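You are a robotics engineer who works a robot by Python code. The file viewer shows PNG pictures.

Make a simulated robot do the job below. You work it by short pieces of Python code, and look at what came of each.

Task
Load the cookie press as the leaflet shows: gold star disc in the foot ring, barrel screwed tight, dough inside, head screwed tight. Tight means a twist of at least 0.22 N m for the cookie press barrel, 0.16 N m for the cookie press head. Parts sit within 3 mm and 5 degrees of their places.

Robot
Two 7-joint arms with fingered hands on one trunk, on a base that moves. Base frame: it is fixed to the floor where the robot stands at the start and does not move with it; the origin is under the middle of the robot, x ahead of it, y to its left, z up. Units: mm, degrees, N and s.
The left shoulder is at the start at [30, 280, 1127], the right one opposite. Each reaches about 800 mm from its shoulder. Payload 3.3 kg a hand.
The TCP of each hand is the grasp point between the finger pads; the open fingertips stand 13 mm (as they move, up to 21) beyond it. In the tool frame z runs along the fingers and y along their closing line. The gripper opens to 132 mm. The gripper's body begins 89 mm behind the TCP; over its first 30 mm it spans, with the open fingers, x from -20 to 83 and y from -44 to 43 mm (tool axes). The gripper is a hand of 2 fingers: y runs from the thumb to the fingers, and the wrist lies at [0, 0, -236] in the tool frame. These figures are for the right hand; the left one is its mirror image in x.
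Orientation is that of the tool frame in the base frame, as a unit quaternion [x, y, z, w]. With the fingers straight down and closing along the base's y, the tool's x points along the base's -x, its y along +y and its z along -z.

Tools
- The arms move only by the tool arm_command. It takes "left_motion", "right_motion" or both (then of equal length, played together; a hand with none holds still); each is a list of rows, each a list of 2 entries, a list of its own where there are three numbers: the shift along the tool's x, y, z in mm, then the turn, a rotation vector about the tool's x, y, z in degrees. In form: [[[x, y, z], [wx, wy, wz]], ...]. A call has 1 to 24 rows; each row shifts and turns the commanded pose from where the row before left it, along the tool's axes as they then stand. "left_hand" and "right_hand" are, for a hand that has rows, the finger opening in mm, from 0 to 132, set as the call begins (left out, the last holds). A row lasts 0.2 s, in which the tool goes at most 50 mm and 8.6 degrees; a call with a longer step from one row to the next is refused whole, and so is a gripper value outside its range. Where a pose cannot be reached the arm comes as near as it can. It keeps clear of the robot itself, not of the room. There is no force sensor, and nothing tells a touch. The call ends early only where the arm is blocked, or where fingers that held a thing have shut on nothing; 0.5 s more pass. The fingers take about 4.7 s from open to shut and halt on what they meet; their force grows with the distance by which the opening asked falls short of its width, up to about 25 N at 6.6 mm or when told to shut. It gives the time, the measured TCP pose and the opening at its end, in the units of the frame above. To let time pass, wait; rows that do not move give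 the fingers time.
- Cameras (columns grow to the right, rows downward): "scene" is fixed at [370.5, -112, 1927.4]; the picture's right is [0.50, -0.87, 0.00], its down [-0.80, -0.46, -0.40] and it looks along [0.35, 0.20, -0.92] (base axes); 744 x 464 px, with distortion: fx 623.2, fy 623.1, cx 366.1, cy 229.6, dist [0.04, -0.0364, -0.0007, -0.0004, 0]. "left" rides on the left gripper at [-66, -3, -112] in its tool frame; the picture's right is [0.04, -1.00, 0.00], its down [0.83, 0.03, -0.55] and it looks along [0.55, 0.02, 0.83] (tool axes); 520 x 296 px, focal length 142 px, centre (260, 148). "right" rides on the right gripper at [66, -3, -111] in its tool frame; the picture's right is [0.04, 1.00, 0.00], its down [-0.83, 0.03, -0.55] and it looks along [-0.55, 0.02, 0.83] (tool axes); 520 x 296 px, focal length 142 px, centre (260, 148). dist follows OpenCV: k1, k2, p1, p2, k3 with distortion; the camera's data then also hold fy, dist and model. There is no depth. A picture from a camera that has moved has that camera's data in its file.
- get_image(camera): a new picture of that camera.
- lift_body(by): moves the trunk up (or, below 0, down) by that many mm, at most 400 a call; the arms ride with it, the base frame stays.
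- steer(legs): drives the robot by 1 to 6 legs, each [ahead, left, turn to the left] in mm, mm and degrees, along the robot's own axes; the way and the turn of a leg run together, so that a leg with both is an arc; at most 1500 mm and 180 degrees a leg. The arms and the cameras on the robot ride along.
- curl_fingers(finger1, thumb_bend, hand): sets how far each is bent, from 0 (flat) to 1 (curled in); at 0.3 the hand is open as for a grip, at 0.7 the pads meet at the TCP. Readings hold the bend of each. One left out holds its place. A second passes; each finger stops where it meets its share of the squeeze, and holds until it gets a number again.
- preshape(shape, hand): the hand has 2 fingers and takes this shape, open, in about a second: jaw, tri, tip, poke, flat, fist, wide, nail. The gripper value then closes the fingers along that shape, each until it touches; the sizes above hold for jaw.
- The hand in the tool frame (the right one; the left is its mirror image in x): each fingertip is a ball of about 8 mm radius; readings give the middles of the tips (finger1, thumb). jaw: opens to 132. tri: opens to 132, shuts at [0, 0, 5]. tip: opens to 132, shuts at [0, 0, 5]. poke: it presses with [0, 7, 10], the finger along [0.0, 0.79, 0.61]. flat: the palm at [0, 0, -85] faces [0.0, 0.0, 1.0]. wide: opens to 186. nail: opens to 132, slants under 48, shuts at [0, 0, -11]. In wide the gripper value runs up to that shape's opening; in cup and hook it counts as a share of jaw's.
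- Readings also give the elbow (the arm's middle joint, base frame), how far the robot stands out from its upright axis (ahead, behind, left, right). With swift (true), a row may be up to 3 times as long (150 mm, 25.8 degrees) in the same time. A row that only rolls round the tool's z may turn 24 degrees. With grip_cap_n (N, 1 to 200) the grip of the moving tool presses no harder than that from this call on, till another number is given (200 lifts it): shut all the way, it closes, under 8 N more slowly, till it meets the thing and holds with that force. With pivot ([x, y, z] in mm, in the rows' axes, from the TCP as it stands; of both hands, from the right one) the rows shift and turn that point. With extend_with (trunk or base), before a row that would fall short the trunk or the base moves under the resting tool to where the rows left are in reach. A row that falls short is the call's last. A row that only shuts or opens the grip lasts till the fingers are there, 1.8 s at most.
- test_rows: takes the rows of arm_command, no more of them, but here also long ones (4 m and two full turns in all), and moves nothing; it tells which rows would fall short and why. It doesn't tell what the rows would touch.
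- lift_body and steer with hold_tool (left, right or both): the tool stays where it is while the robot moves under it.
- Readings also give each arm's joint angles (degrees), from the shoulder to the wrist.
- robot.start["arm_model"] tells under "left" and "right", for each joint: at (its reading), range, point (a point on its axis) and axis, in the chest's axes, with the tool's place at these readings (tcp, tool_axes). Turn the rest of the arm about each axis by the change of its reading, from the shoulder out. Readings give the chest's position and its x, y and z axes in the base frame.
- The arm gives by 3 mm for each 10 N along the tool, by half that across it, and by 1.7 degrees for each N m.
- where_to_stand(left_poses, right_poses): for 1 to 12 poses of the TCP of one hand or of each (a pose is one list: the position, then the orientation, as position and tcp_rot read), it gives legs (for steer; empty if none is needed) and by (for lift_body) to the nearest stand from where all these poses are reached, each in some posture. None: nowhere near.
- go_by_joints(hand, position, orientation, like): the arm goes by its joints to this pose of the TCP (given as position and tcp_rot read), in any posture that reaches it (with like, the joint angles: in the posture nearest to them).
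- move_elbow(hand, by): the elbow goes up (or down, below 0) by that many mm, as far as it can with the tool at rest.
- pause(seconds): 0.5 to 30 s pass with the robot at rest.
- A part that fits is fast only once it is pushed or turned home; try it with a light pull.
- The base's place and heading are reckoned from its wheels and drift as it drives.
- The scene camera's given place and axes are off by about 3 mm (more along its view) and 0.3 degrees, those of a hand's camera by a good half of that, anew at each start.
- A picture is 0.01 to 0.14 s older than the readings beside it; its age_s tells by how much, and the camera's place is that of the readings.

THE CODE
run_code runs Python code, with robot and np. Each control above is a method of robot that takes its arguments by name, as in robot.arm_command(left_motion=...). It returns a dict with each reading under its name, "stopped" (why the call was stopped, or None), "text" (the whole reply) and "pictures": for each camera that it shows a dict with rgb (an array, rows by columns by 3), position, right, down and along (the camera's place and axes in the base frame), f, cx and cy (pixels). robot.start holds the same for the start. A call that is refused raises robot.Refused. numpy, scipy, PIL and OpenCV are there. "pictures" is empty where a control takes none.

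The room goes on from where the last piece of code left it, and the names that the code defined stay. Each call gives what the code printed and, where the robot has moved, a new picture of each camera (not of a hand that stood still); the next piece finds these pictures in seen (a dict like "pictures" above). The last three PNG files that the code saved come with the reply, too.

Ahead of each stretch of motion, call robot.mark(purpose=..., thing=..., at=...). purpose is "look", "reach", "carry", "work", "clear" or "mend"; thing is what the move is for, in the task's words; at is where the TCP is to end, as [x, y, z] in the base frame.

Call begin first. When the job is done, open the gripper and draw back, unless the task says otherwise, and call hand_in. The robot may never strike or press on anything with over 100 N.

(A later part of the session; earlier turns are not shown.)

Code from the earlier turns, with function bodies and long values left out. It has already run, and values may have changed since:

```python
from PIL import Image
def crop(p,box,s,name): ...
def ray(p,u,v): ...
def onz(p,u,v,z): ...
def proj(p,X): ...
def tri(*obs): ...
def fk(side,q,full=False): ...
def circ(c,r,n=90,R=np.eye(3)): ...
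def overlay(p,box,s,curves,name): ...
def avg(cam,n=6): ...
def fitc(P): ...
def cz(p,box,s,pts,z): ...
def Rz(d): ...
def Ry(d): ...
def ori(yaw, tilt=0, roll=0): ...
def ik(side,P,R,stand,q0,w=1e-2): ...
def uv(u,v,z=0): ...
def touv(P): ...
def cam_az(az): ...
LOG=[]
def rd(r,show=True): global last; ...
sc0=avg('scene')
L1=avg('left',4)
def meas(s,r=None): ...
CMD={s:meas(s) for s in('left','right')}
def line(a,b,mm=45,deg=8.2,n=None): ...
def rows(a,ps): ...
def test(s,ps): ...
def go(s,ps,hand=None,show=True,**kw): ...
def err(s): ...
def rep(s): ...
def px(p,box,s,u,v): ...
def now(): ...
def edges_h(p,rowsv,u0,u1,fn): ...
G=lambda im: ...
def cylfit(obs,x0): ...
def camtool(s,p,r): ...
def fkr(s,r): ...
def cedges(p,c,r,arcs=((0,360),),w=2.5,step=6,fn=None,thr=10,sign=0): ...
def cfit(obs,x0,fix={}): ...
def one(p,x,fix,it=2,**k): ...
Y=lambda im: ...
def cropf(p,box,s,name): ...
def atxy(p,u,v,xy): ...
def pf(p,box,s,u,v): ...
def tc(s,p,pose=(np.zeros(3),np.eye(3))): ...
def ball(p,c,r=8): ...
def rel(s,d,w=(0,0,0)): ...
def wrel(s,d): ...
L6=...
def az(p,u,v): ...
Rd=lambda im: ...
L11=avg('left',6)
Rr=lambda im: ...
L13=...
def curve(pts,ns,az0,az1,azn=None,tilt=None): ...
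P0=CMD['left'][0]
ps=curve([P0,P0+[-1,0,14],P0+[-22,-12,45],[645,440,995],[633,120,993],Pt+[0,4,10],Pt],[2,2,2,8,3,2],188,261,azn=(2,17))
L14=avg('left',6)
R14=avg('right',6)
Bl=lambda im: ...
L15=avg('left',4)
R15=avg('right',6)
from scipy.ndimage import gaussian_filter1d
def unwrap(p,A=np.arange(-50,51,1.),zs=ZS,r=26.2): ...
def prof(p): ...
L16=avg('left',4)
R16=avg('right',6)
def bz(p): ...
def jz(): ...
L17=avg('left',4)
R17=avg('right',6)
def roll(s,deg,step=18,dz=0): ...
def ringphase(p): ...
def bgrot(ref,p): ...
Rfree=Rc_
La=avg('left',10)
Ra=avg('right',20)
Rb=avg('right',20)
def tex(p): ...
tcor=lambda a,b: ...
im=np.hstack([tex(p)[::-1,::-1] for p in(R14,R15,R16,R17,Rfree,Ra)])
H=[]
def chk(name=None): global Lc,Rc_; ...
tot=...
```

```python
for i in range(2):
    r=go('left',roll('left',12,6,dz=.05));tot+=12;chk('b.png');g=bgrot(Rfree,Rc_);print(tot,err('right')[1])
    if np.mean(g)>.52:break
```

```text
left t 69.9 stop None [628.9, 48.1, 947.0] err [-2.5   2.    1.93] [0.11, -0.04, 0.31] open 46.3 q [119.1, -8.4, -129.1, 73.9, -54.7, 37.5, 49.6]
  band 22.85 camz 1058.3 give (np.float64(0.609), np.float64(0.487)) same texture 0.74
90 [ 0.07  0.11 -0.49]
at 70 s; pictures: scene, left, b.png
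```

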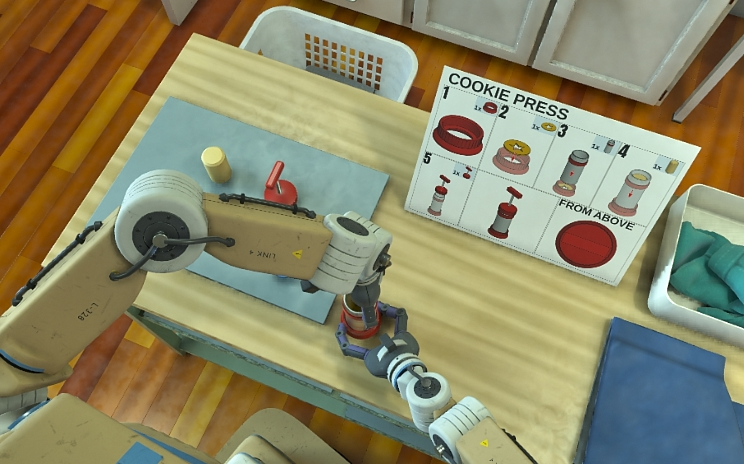

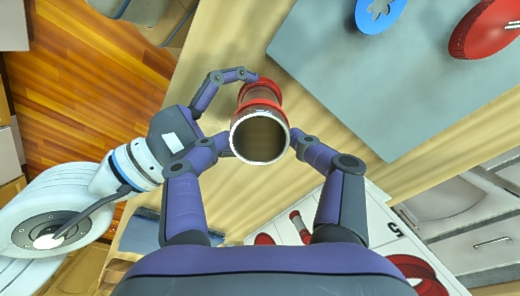

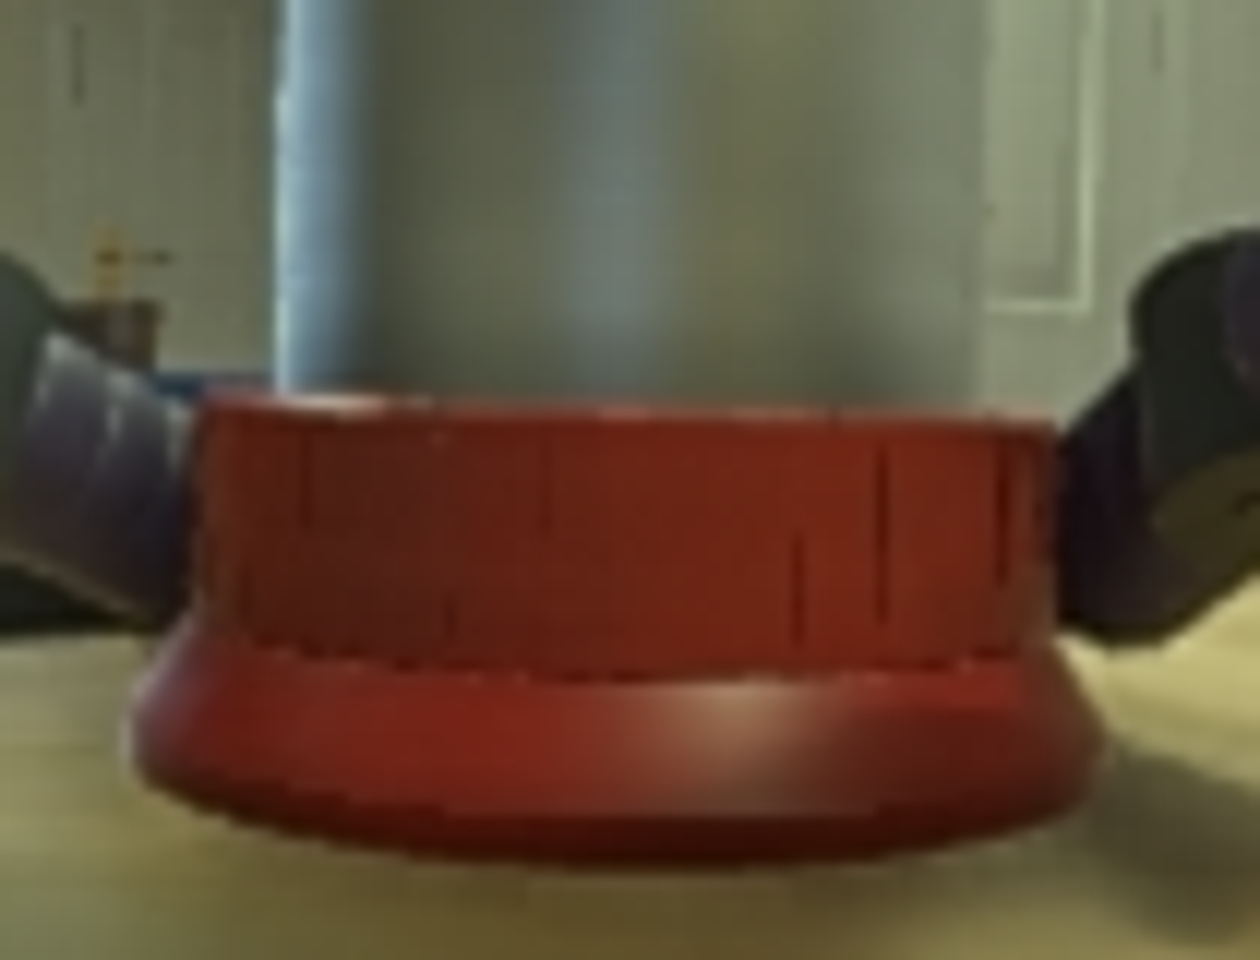

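```python
r=go('left',roll('left',3,3));chk();print(err('right')[1])
def caz(): c=CMD['left'][1]@[-1,0,0];return np.degrees(np.arctan2(c[1],c[0]))%360
print(caz())
P0=CMD['left'][0];Pd=np.array([746,436,940.])
ps=curve([P0,P0+[0,0,24],P0+[6,45,42],[700,330,985],Pd+[-3,-12,22],Pd],[2,2,8,3,2],caz(),140,azn=(2,14))
test('left',ps+[(Pd-[0,0,38],ps[-1][1]),(Pd+[0,0,10],ps[-1][1]),(np.array([690,380,1000.]),ps[-1][1]),(np.array([631,48,1050.]),ps[-1][1])])
print(max(np.linalg.norm(x[0]) for x in rows(CMD['left'],ps)))
```

```text
left t 70.6 stop None [628.6, 47.9, 947.1] err [-2.8   1.8   2.03] [0.26, 0.01, 0.69] open 46.7 q [118.2, -8.1, -127.4, 73.0, -57.1, 36.7, 45.2]
Traceback (most recent call last):
  File "code46", line 2, in <module>
    r=go('left',roll('left',3,3));chk();print(err('right')[1])
                                  ~~~^^
  File "code43", line 7, in chk
    print('  band',cfit([(T,E)],[0,0,15,26],{0:.3,1:.4,3:26.2})[0][2].round(2),'camz',Lc['position'][2],'give',bgrot(Rfree,Rc_),'same texture',tcor(prev,Rc_))
                   ~~~~^^^^^^^^^^^^^^^^^^^^^^^^^^^^^^^^^^^^^^^^
  File "code19", line 26, in cfit
    r=least_squares(f,np.array(x0,float)[free],loss='soft_l1',f_scale=.3);return full(r.x),round(float(np.median(np.abs(r.fun))),2),len(r.fun)
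  File "code19", line 25, in f
    x=full(y);return np.concatenate([np.linalg.norm((o+D*((x[2]-o[2])/D[:,2])[:,None])[:,:2]-x[:2],axis=1)-x[3] for o,D in rs])
                                                                      ~^^^^^
IndexError: too many indices for array: array is 1-dimensional, but 2 were indexed
at 71 s; pictures: scene
```

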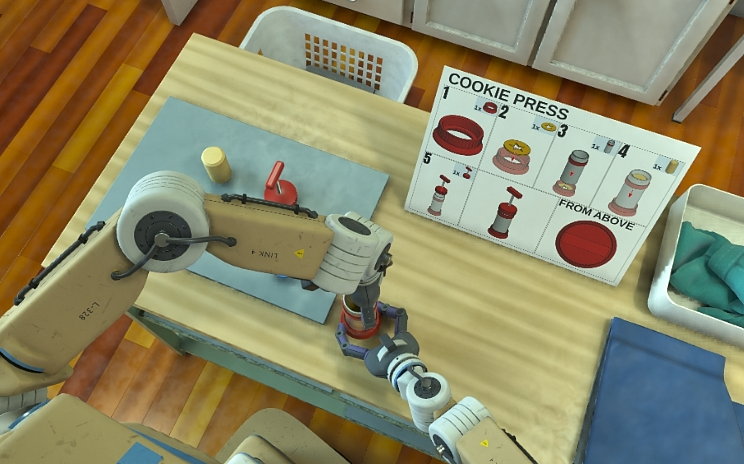

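```python
print(bgrot(Rfree,Rc_),err('right')[1])
def caz(): c=CMD['left'][1]@[-1,0,0];return np.degrees(np.arctan2(c[1],c[0]))%360
print(caz())
P0=CMD['left'][0];Pd=np.array([747,436,940.])
ps=curve([P0,P0+[0,0,26],P0+[6,45,42],[700,330,985],Pd+[-3,-12,22],Pd],[2,2,7,3,2],caz(),caz())
test('left',ps+[(Pd-[0,0,38],ps[-1][1]),(Pd+[0,0,10],ps[-1][1]),(np.array([690,380,1000.]),ps[-1][1]),(np.array([631,48,1050.]),ps[-1][1])])
print(max(np.linalg.norm(x[0]) for x in rows(CMD['left'],ps)))
```

```text
(np.float64(0.557), np.float64(0.43)) [ 0.11 -0.05 -0.38]
133.0
every row is in reach
left fingertips at the last pose, as now bent (base frame): [[605.0, 27.0, 1046.0], [652.0, 71.0, 1046.0]]
41.15888396203182
at 71 s; pictures: scene
```

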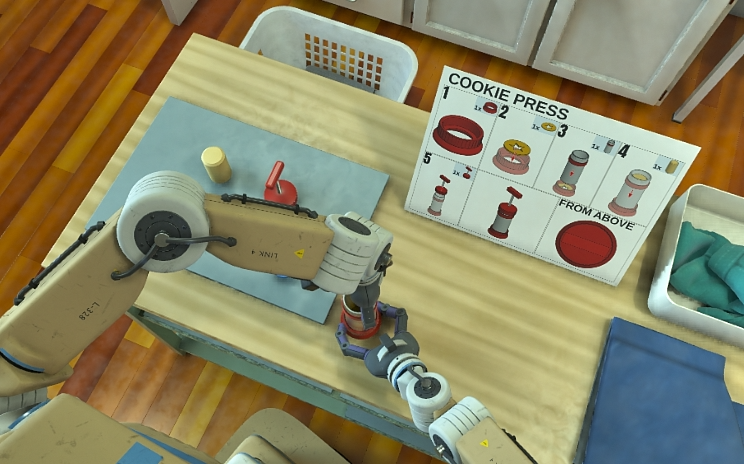

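```python
robot.mark(purpose='clear',thing='cookie press barrel',at=CMD['left'][0].round().tolist())
r=go('left',[CMD['left']],hand=62)
L18=avg('left',6);Rfree2=avg('right',10);C18=CMD['left'][0].copy();print(bgrot(Rfree,Rfree2))
print('barrel top in tool',one(tc('left',L18),[0,0,-5,23.5],{3:23.5},w=2.5,fn=G,sign=1)[:3],C18)
robot.mark(purpose='reach',thing='dough',at=[746,436,902])
r=go('left',ps)
L19=avg('left',6);sc19=avg('scene',6)
crop(L19,(200,70,320,170),11,'a.png');crop(sc19,(320,270,430,380),10,'b.png')
```

```text
left t 71.5 stop None [628.7, 49.0, 945.7] err [-2.7   2.9   0.63] [0.2, 0.16, -0.29] open 62.6 q [118.3, -8.0, -127.6, 73.3, -56.9, 36.8, 44.6]
(np.float64(0.117), np.float64(0.062))
barrel top in tool (array([-0.67, -0.15, -5.94, 23.5 ]), 0.23, 60) [631.4   46.1  945.07]
left t 75.3 stop None [747.5, 439.1, 940.7] err [0.5 3.1 0.7] [0.05, 0.11, -0.29] open 61.7 q [108.6, 26.4, -145.1, 37.8, -70.9, 46.1, -26.8]
at 75 s; pictures: scene, left, a.png, b.png
```

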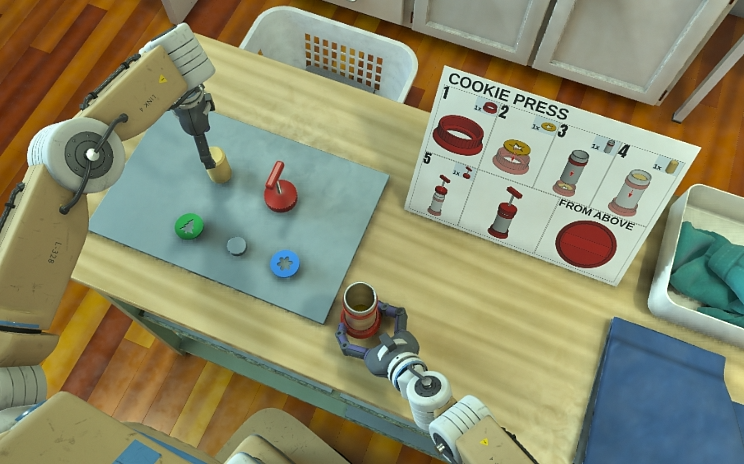

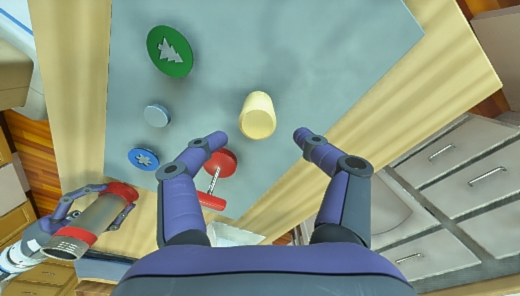

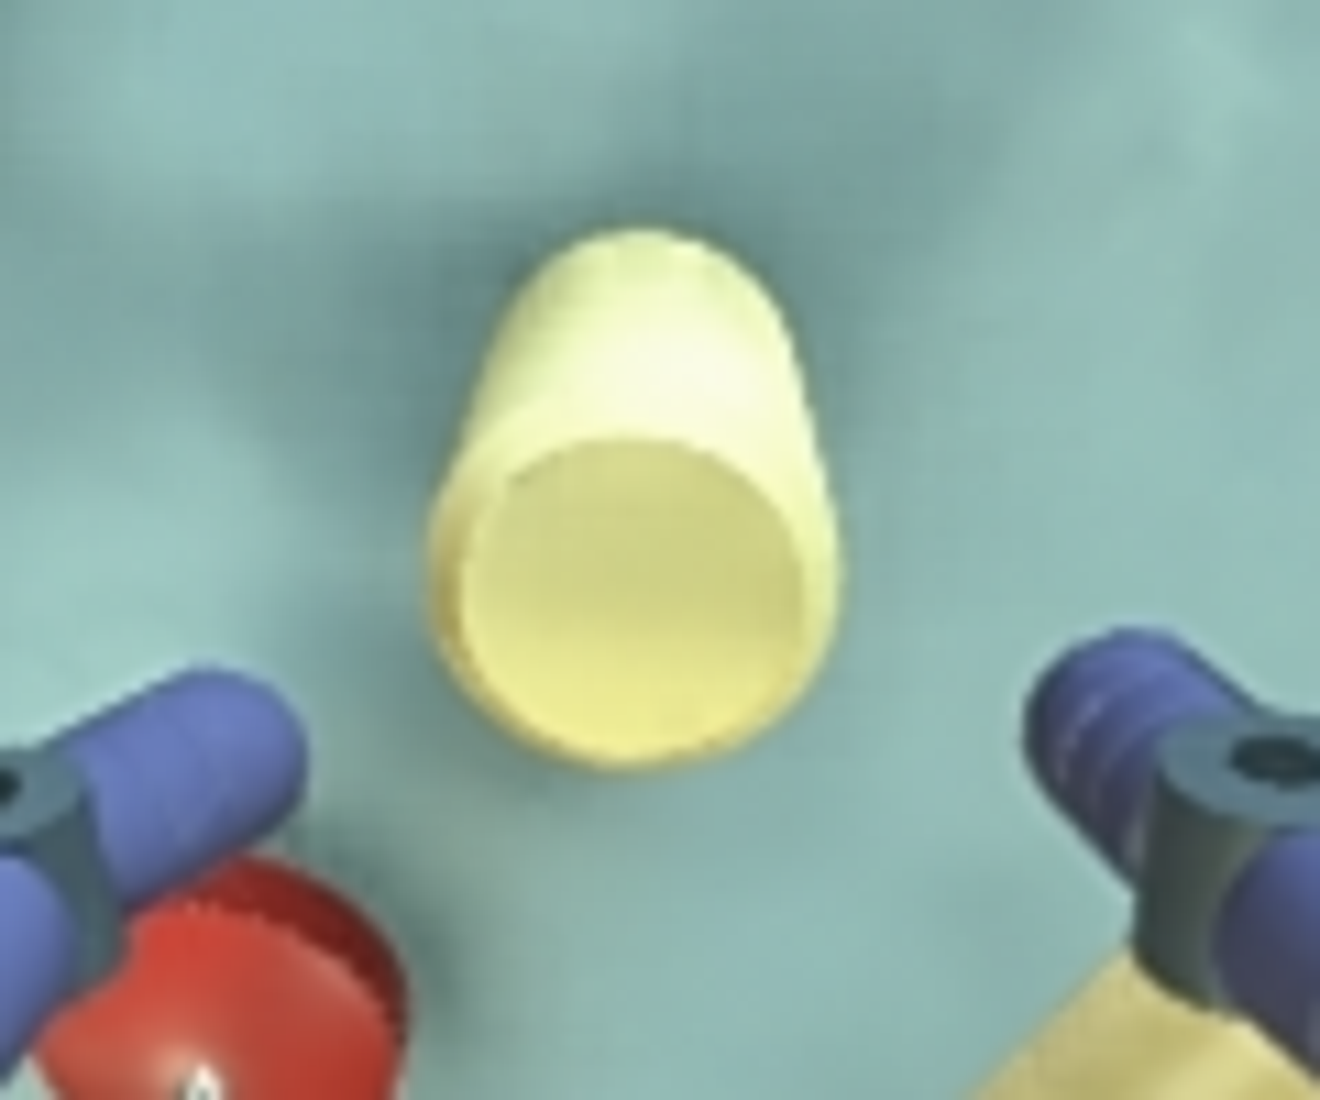

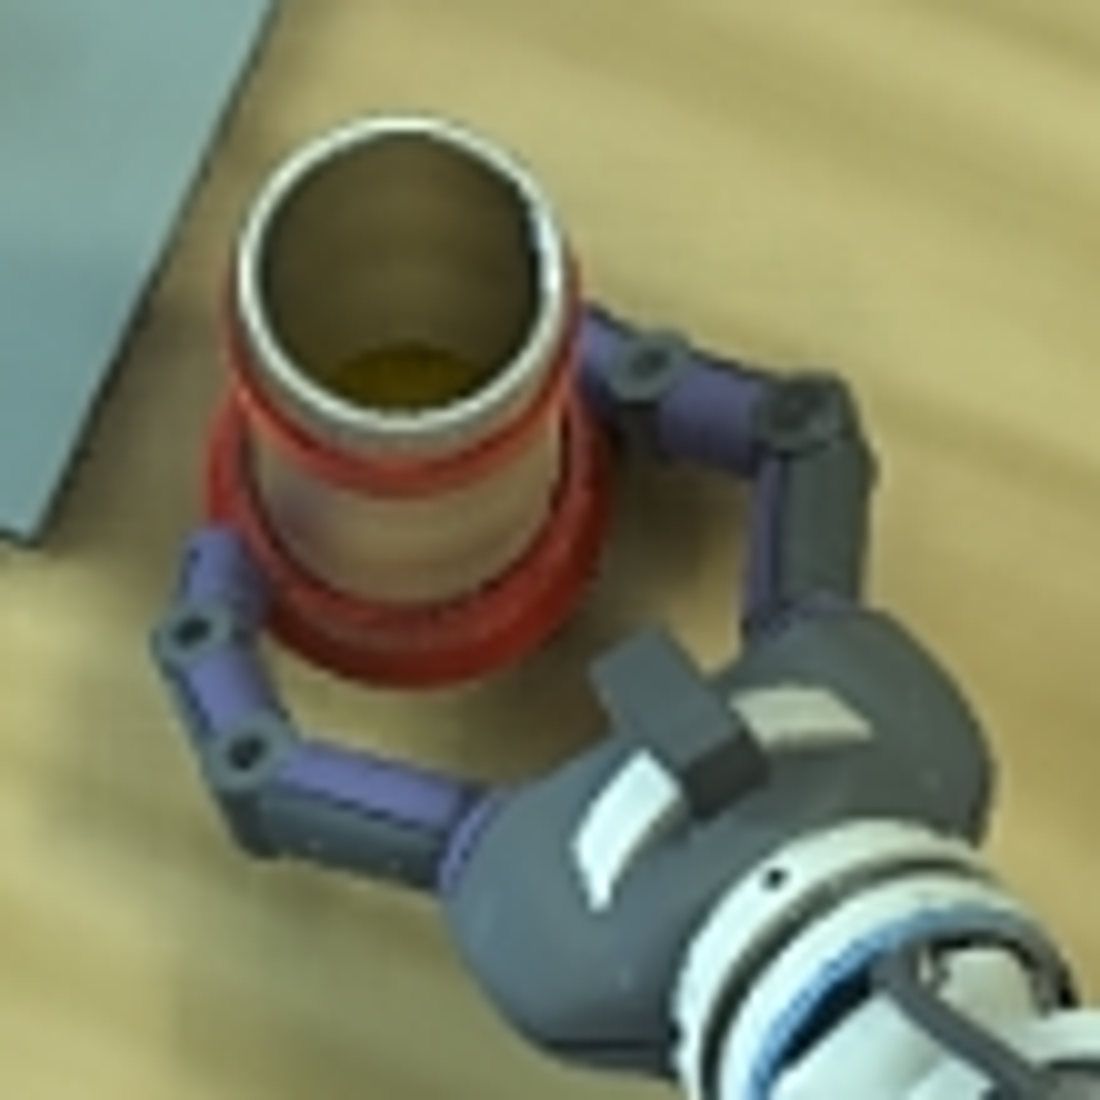

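```python
T19=tc('left',L19)
pts=[(458,600),(503,488),(630,436),(745,475),(806,600),(760,715),(630,760),(505,712)]
for z in(33,36,39):
    print(z,cz(T19,(200,70),11,pts,z),one(T19,[2,3,z+4,21.5],{2:z+4},arcs=[(-95,-50),(50,95)],step=4,fn=Y,sign=-1)[:2])
for z in(106,109,112):print('foot',one(T19,[2,3,z,21.5],{2:z,3:21.5},arcs=[(120,240)],step=4,w=3,fn=Rr,sign=-1)[:2])
print(tri(px(L19,(200,70),11,632,606),px(L1,(135,10),6,385,340)),tri(px(L19,(200,70),11,632,606),px(sc0,(120,110),6,556,272)))
```

```text
33 [-0.3   3.11 17.68] (array([-0.56,  3.08, 37.  , 21.28]), 0.05)
36 [ 1.05  3.23 18.04] (array([ 0.75,  3.23, 40.  , 21.7 ]), 0.04)
39 [ 2.4   3.36 18.41] (array([ 2.01,  3.34, 43.  , 22.14]), 0.03)
foot (array([  0.06,   2.92, 106.  ,  21.5 ]), 0.14)
foot (array([  0.61,   3.  , 109.  ,  21.5 ]), 0.14)
foot (array([  1.17,   3.08, 112.  ,  21.5 ]), 0.13)
(array([745.6, 436.4, 908.3]), [np.float64(1.1), np.float64(1.1)]) (array([745. , 435.4, 906.1]), [np.float64(0.1), np.float64(0.1)])
at 75 s; pictures: none, as the robot has not moved
```

```python
a=rel('left',[.8,2.8,14]);r=go('left',[a]+line(a,rel('left',[.8,2.8,40]),n=3),hand=54)
L20=avg('left',4);T20=tc('left',L20)
x,e,k,E=one(T20,[0,0,-1,21.5],{3:21.5},arcs=[(-80,80)],step=4,w=3,fn=Y,sign=-1);print(x,e)
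if abs(x[0]+.3)<2 and abs(x[1])<2:
    r=go('left',[CMD['left']],hand=0,grip_cap_n=8)
    L21=avg('left',4);T21=tc('left',L21)
    print(one(T21,[0,0,-1,21.5],{3:21.5},arcs=[(-65,65)],step=4,w=3,fn=Y,sign=-1)[:2],one(T21,[0,0,69,21.5],{2:69,3:21.5},arcs=[(120,240)],step=4,w=3,fn=Rr,sign=-1)[:2])
    crop(L21,(200,70,320,170),11,'a.png')
```

```text
left t 77.2 stop None [745.1, 435.5, 900.8] err [-0.4   1.99  0.8 ] [0.15, 0.06, -0.29] open 54.6 q [104.5, 29.3, -138.4, 41.5, -68.4, 38.2, -23.9]
[-0.7  -1.48 -0.78 21.5 ] 0.08
left t 78.5 stop None [745.0, 435.8, 900.7] err [-0.5   2.29  0.7 ] [0.15, 0.06, -0.29] open 40.2 q [104.4, 29.3, -138.5, 41.5, -68.4, 38.3, -23.9]
(array([ 0.71, -0.02,  0.3 , 21.5 ]), 0.03) (array([ 0.43, -1.  , 69.  , 21.5 ]), 0.11)
at 79 s; pictures: scene, left, a.png
```

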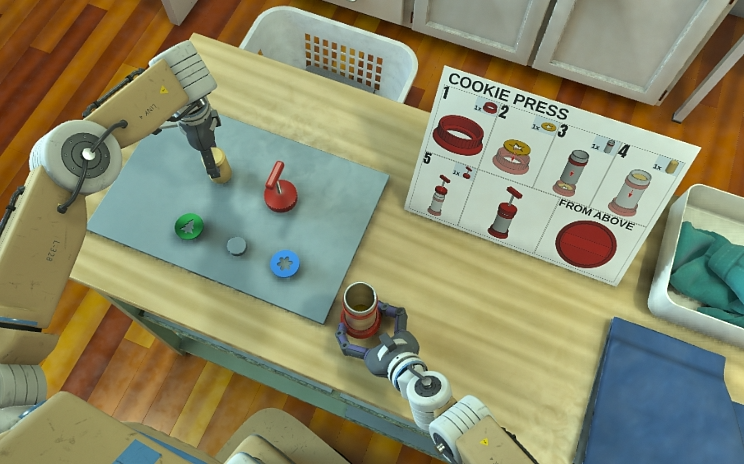

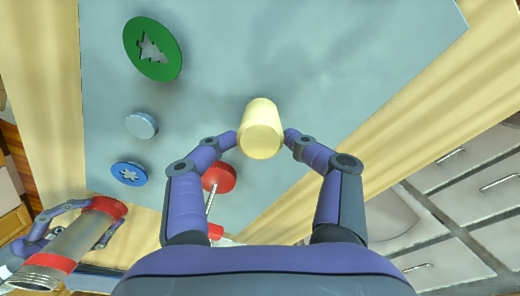

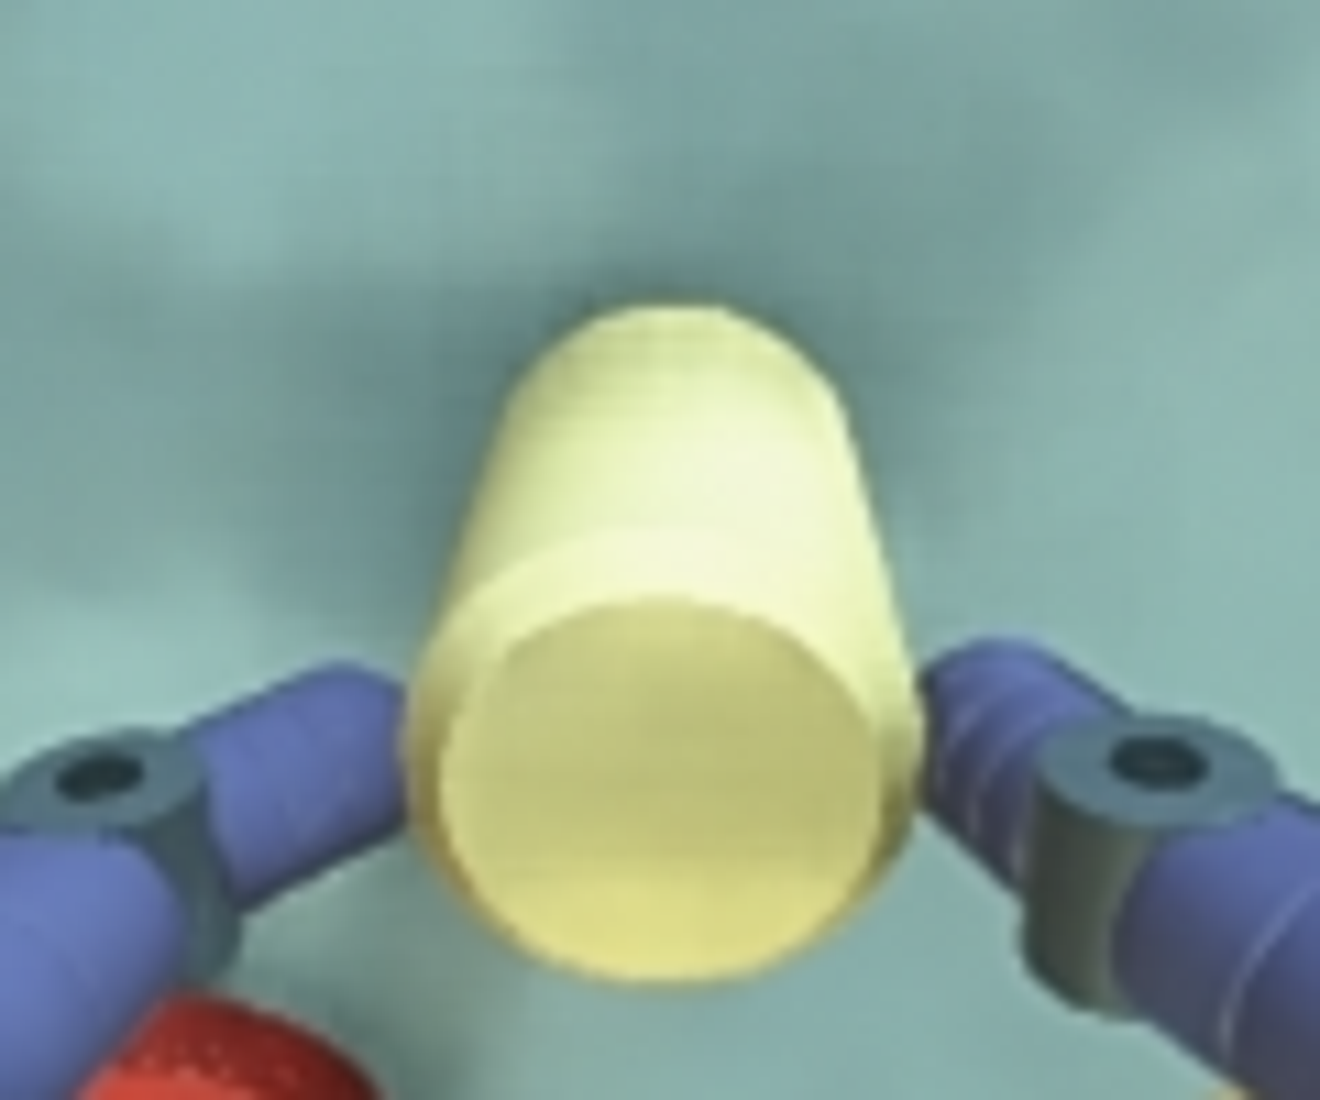

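```python
P0=CMD['left'][0];Pt=np.array([631,46.4,1038.]);a0=caz()
ps=curve([P0,P0+[-1,0,16],P0+[-25,-12,62],[675,350,1020],[640,150,1052],Pt+[0,6,12],Pt],[2,2,3,6,4,2],a0,a0)
print(max(np.linalg.norm(x[0]) for x in rows(CMD['left'],ps)))
t=robot.test_rows(left_motion=rows(CMD['left'],ps))['text'];print(t)
if t.startswith('every'):
    robot.mark(purpose='carry',thing='dough',at=[629,48,968])
    r=go('left',ps)
    L22=avg('left',6);sc22=avg('scene',6);T22=tc('left',L22)
    crop(L22,(210,65,310,165),12,'a.png');crop(sc22,(320,250,430,360),10,'b.png')
```

```text
37.846090868146476
every row is in reach
left fingertips at the last pose, as now bent (base frame): [[609.0, 29.0, 1034.0], [649.0, 66.0, 1035.0]]
left t 82.8 stop None [627.7, 44.4, 1038.6] err [-3.3 -2.   0.6] [-0.05, -0.11, -0.18] open 39.7 q [126.7, -9.5, -121.8, 64.7, -71.1, 47.0, 33.5]
at 83 s; pictures: scene, left, a.png, b.png
```

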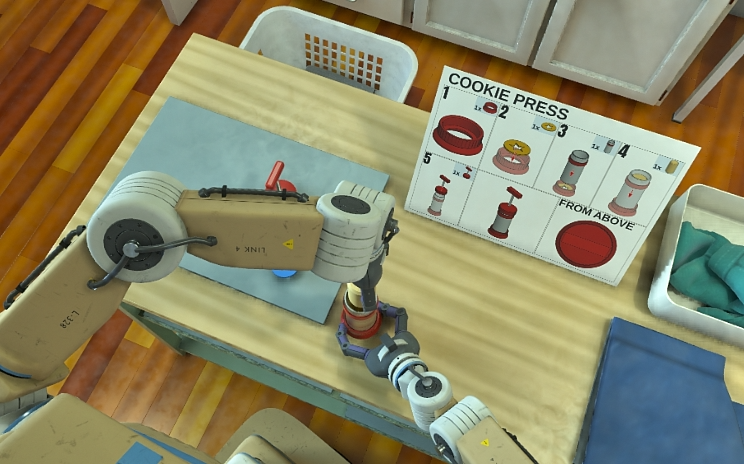

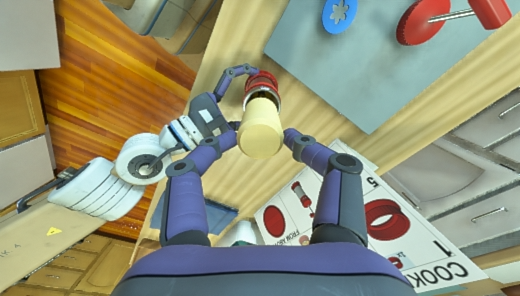

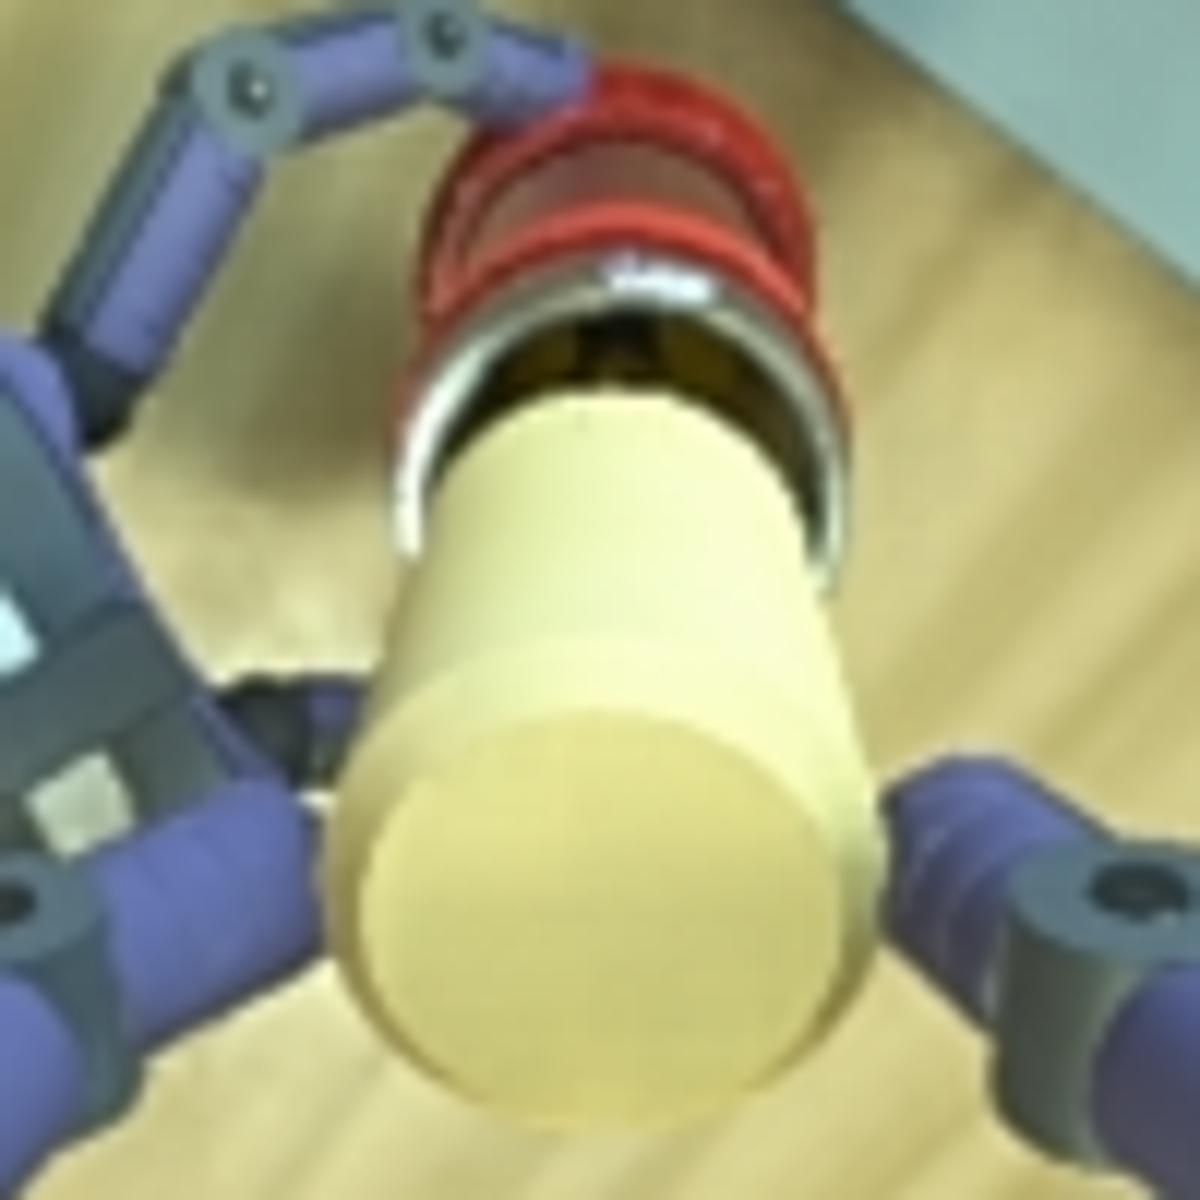

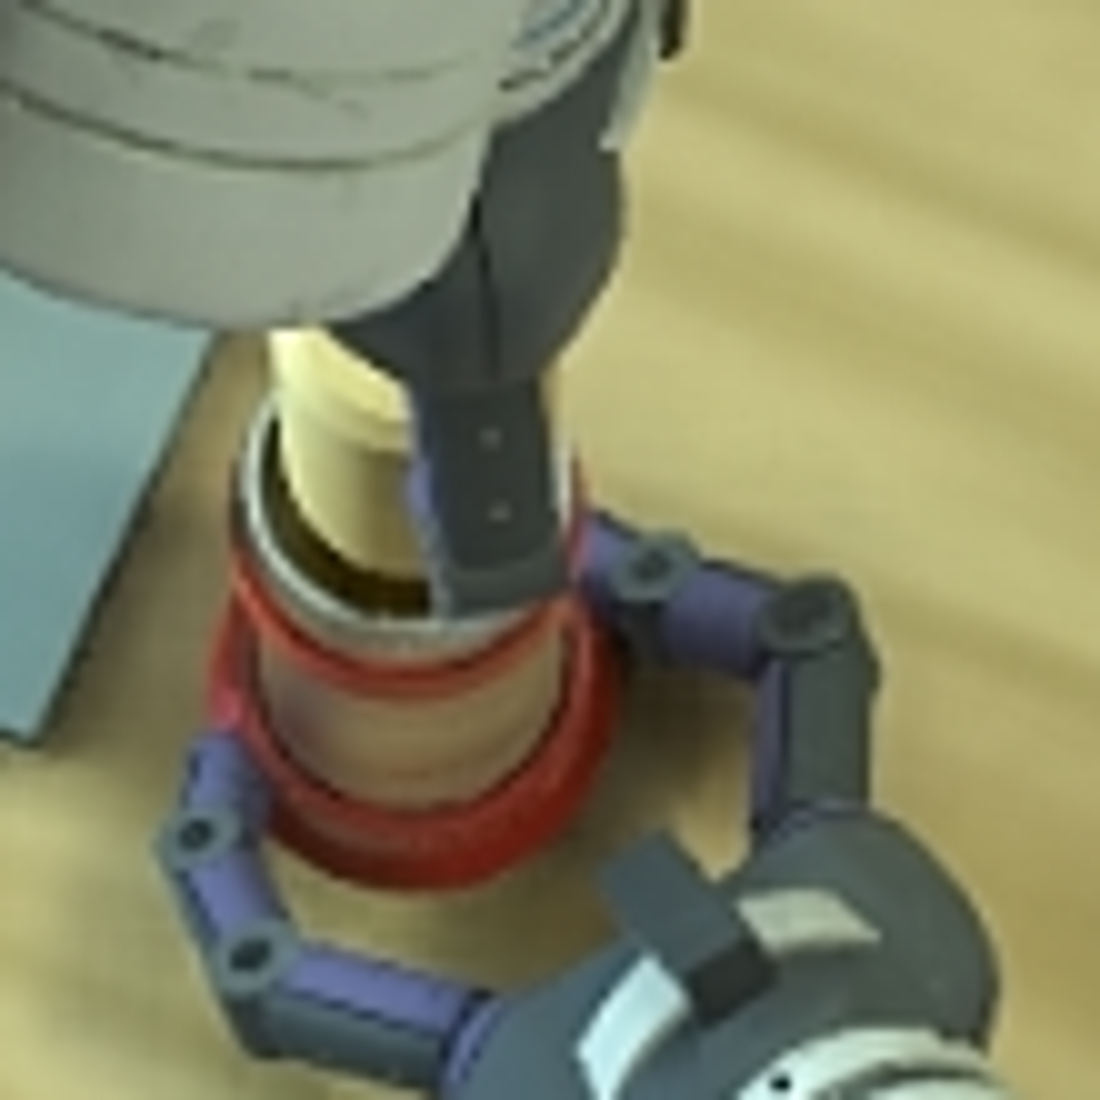

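```python
xf=one(T22,[0,0,69,21.5],{2:69,3:21.5},arcs=[(120,240)],step=4,w=3,fn=Rr,sign=-1);xb=one(T22,[-1,-1,87,23.5],{2:87},arcs=[(95,270)],step=4,w=2,fn=G,sign=1)
print(xf[:2],xb[:2],L22['position'],camtool('left',L22,last))
d=xb[0][:2]-xf[0][:2];print(d)
if np.linalg.norm(d)<5:
    ps=[rel('left',[*(d*.8),5]),rel('left',[*d,11]),rel('left',[*d,18]),rel('left',[*d,25])]
    r=go('left',ps)
    L23=avg('left',4);T23=tc('left',L23);crop(L23,(210,65,310,165),12,'a.png')
    print(one(T23,[0,0,62,23.5],{2:62},arcs=[(100,260)],step=4,w=2,fn=G,sign=1)[:2])
```

```text
(array([-0.  , -0.74, 69.  , 21.5 ]), 0.16) (array([-2.17, -2.5 , 87.  , 23.63]), 0.17) [ 585.5   94.8 1152.2] ([-65.44, -3.39, -113.72], [-26.7, 25.44, -84.93])
[-2.17 -1.76]
left t 84.8 stop None [628.3, 48.8, 1013.7] err [-2.51 -0.39  0.7 ] [0.0, 0.0, -0.18] open 39.7 q [123.3, -7.2, -120.2, 68.3, -69.7, 41.6, 35.8]
(array([ 2.46, -1.12, 62.  , 26.23]), 0.12)
at 85 s; pictures: scene, left, a.png
```

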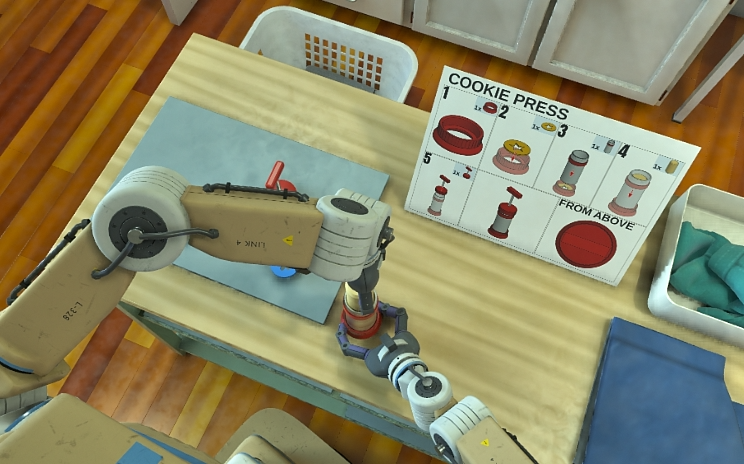

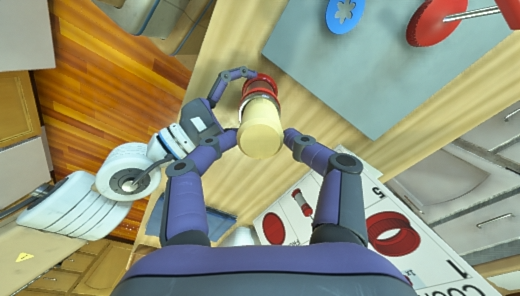

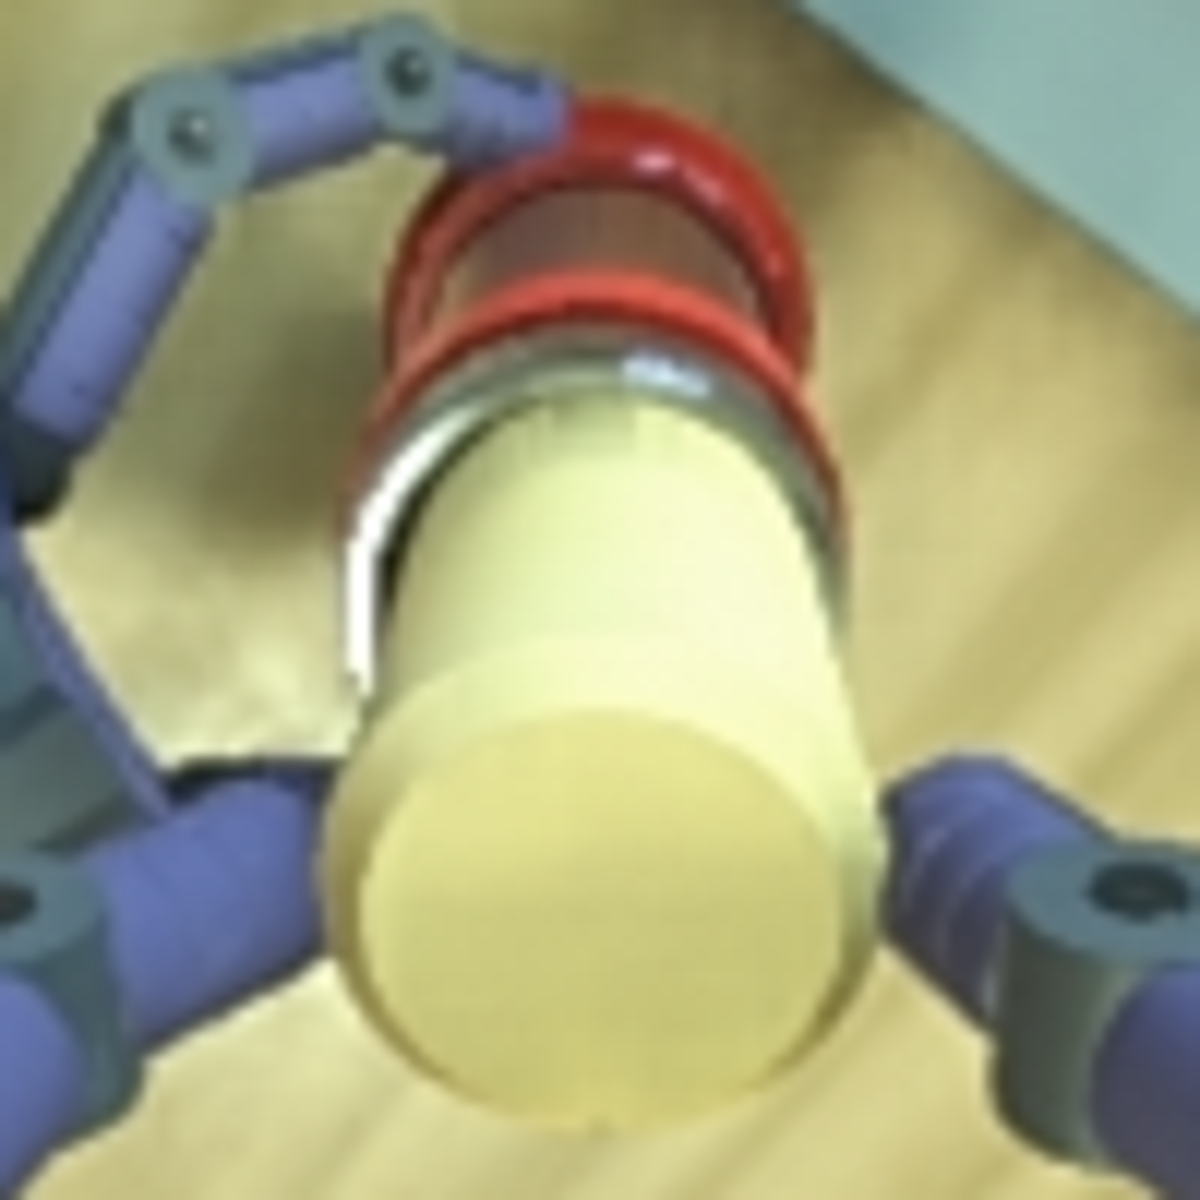

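```python
a=rel('left',[.2,.8,10]);r=go('left',[a]+line(a,rel('left',[.4,.8,46]),n=4))
L24=avg('left',3);crop(L24,(210,65,310,165),9,'b.png')
robot.mark(purpose='clear',thing='dough',at=CMD['left'][0].round().tolist())
r=go('left',[CMD['left']],hand=54)
L25=avg('left',6);crop(L25,(210,65,310,165),12,'a.png');C25=CMD['left'][0].copy()
print(one(tc('left',L25),[0,0,16,23.5],{3:23.5},w=2.5,fn=G,sign=1)[:2],C25)
```

```text
left t 86.3 stop None [626.5, 48.1, 968.1] err [-3.99 -0.25  1.1 ] [0.0, 0.0, -0.18] open 39.7 q [117.6, -6.3, -119.6, 70.9, -67.2, 34.8, 38.7]
left t 87.2 stop None [625.7, 47.8, 968.7] err [-4.79 -0.55  1.7 ] [0.0, 0.0, -0.18] open 53.2 q [117.6, -6.3, -119.6, 70.8, -67.3, 34.8, 38.7]
(array([ 0.53, -1.02, 16.05, 23.5 ]), 0.12) [630.49  48.35 967.  ]
at 87 s; pictures: scene, left, b.png, a.png
```

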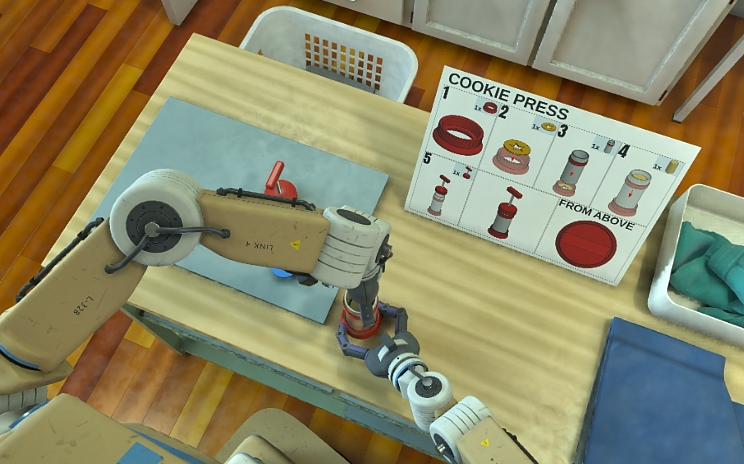

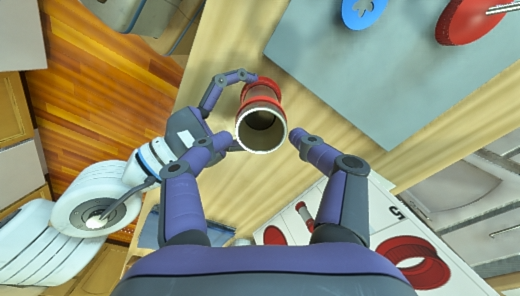

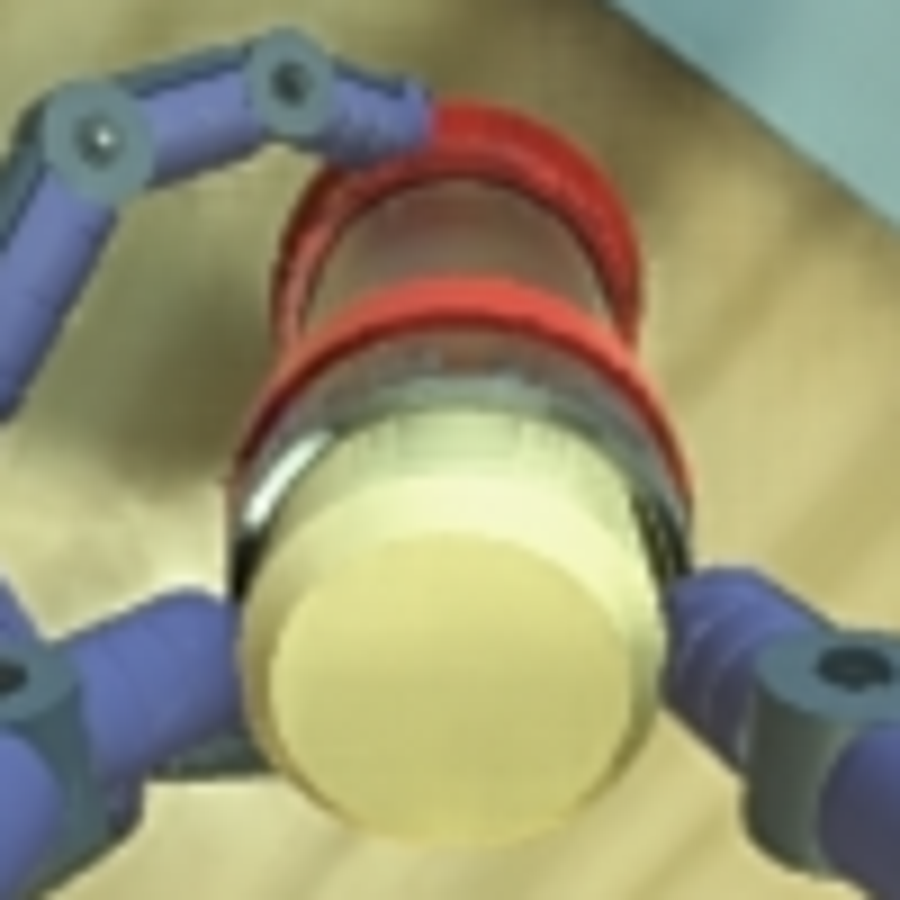

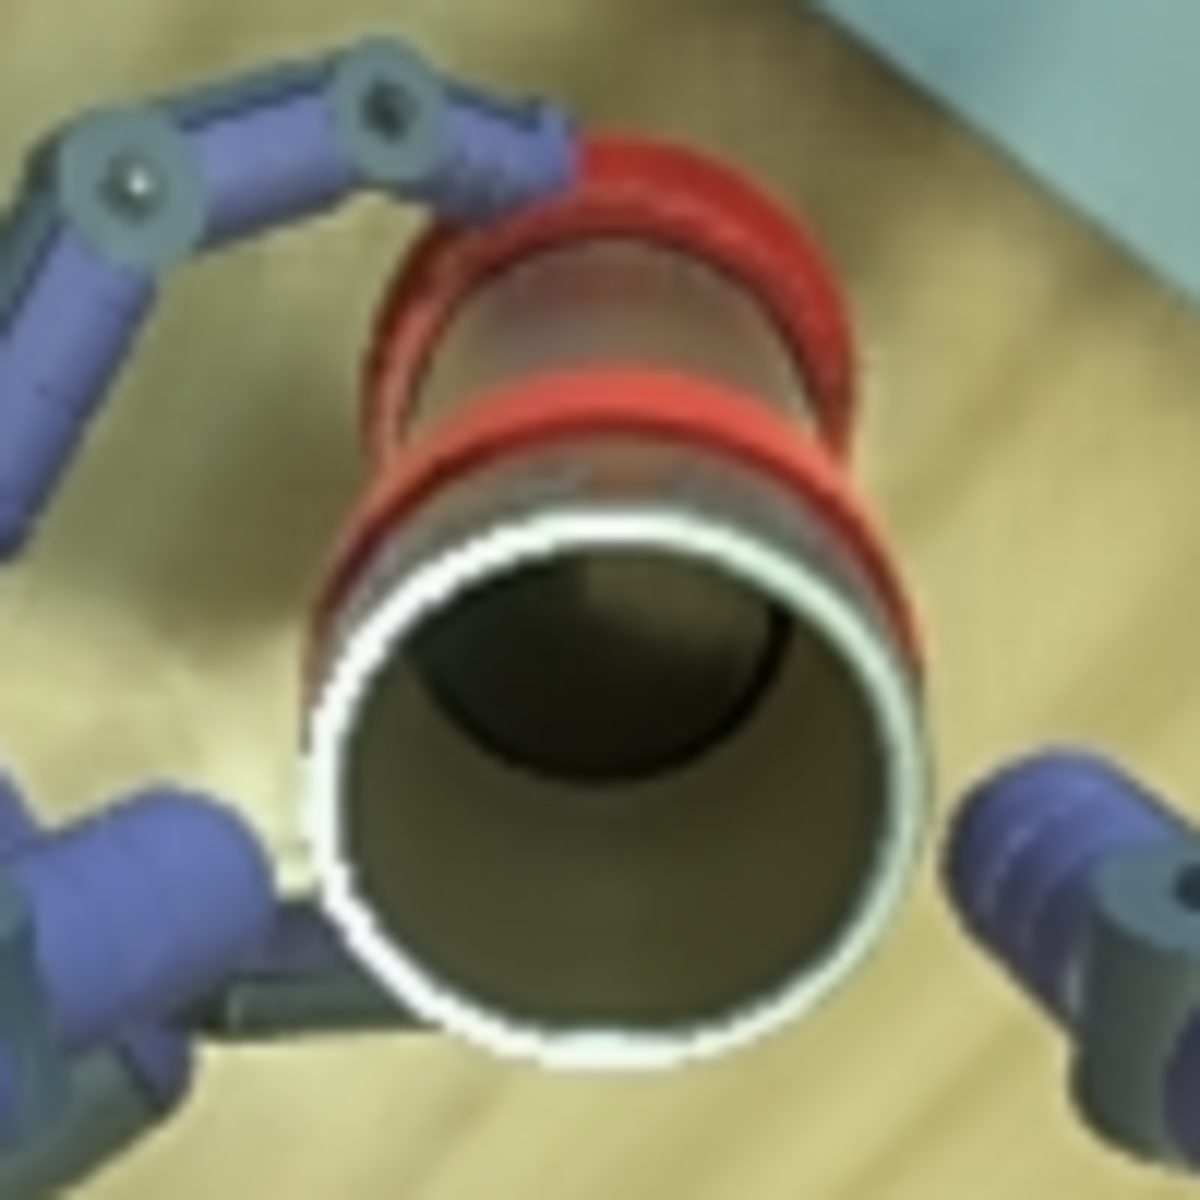

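```python
T25=tc('left',L25)
for z in(52,56,60,64):print(z,onz(*px(T25,(210,65),12,600,785),z))
crop(L6,(330,135,500,290),7,'a.png');crop(L11,(70,90,180,175),10,'b.png');crop(L22,(385,0,520,60),9,'c.png')
```

```text
52 [15.34  1.07 52.  ]
56 [17.31  1.17 56.  ]
60 [19.28  1.27 60.  ]
64 [21.25  1.37 64.  ]
at 87 s; pictures: a.png, b.png, c.png
```

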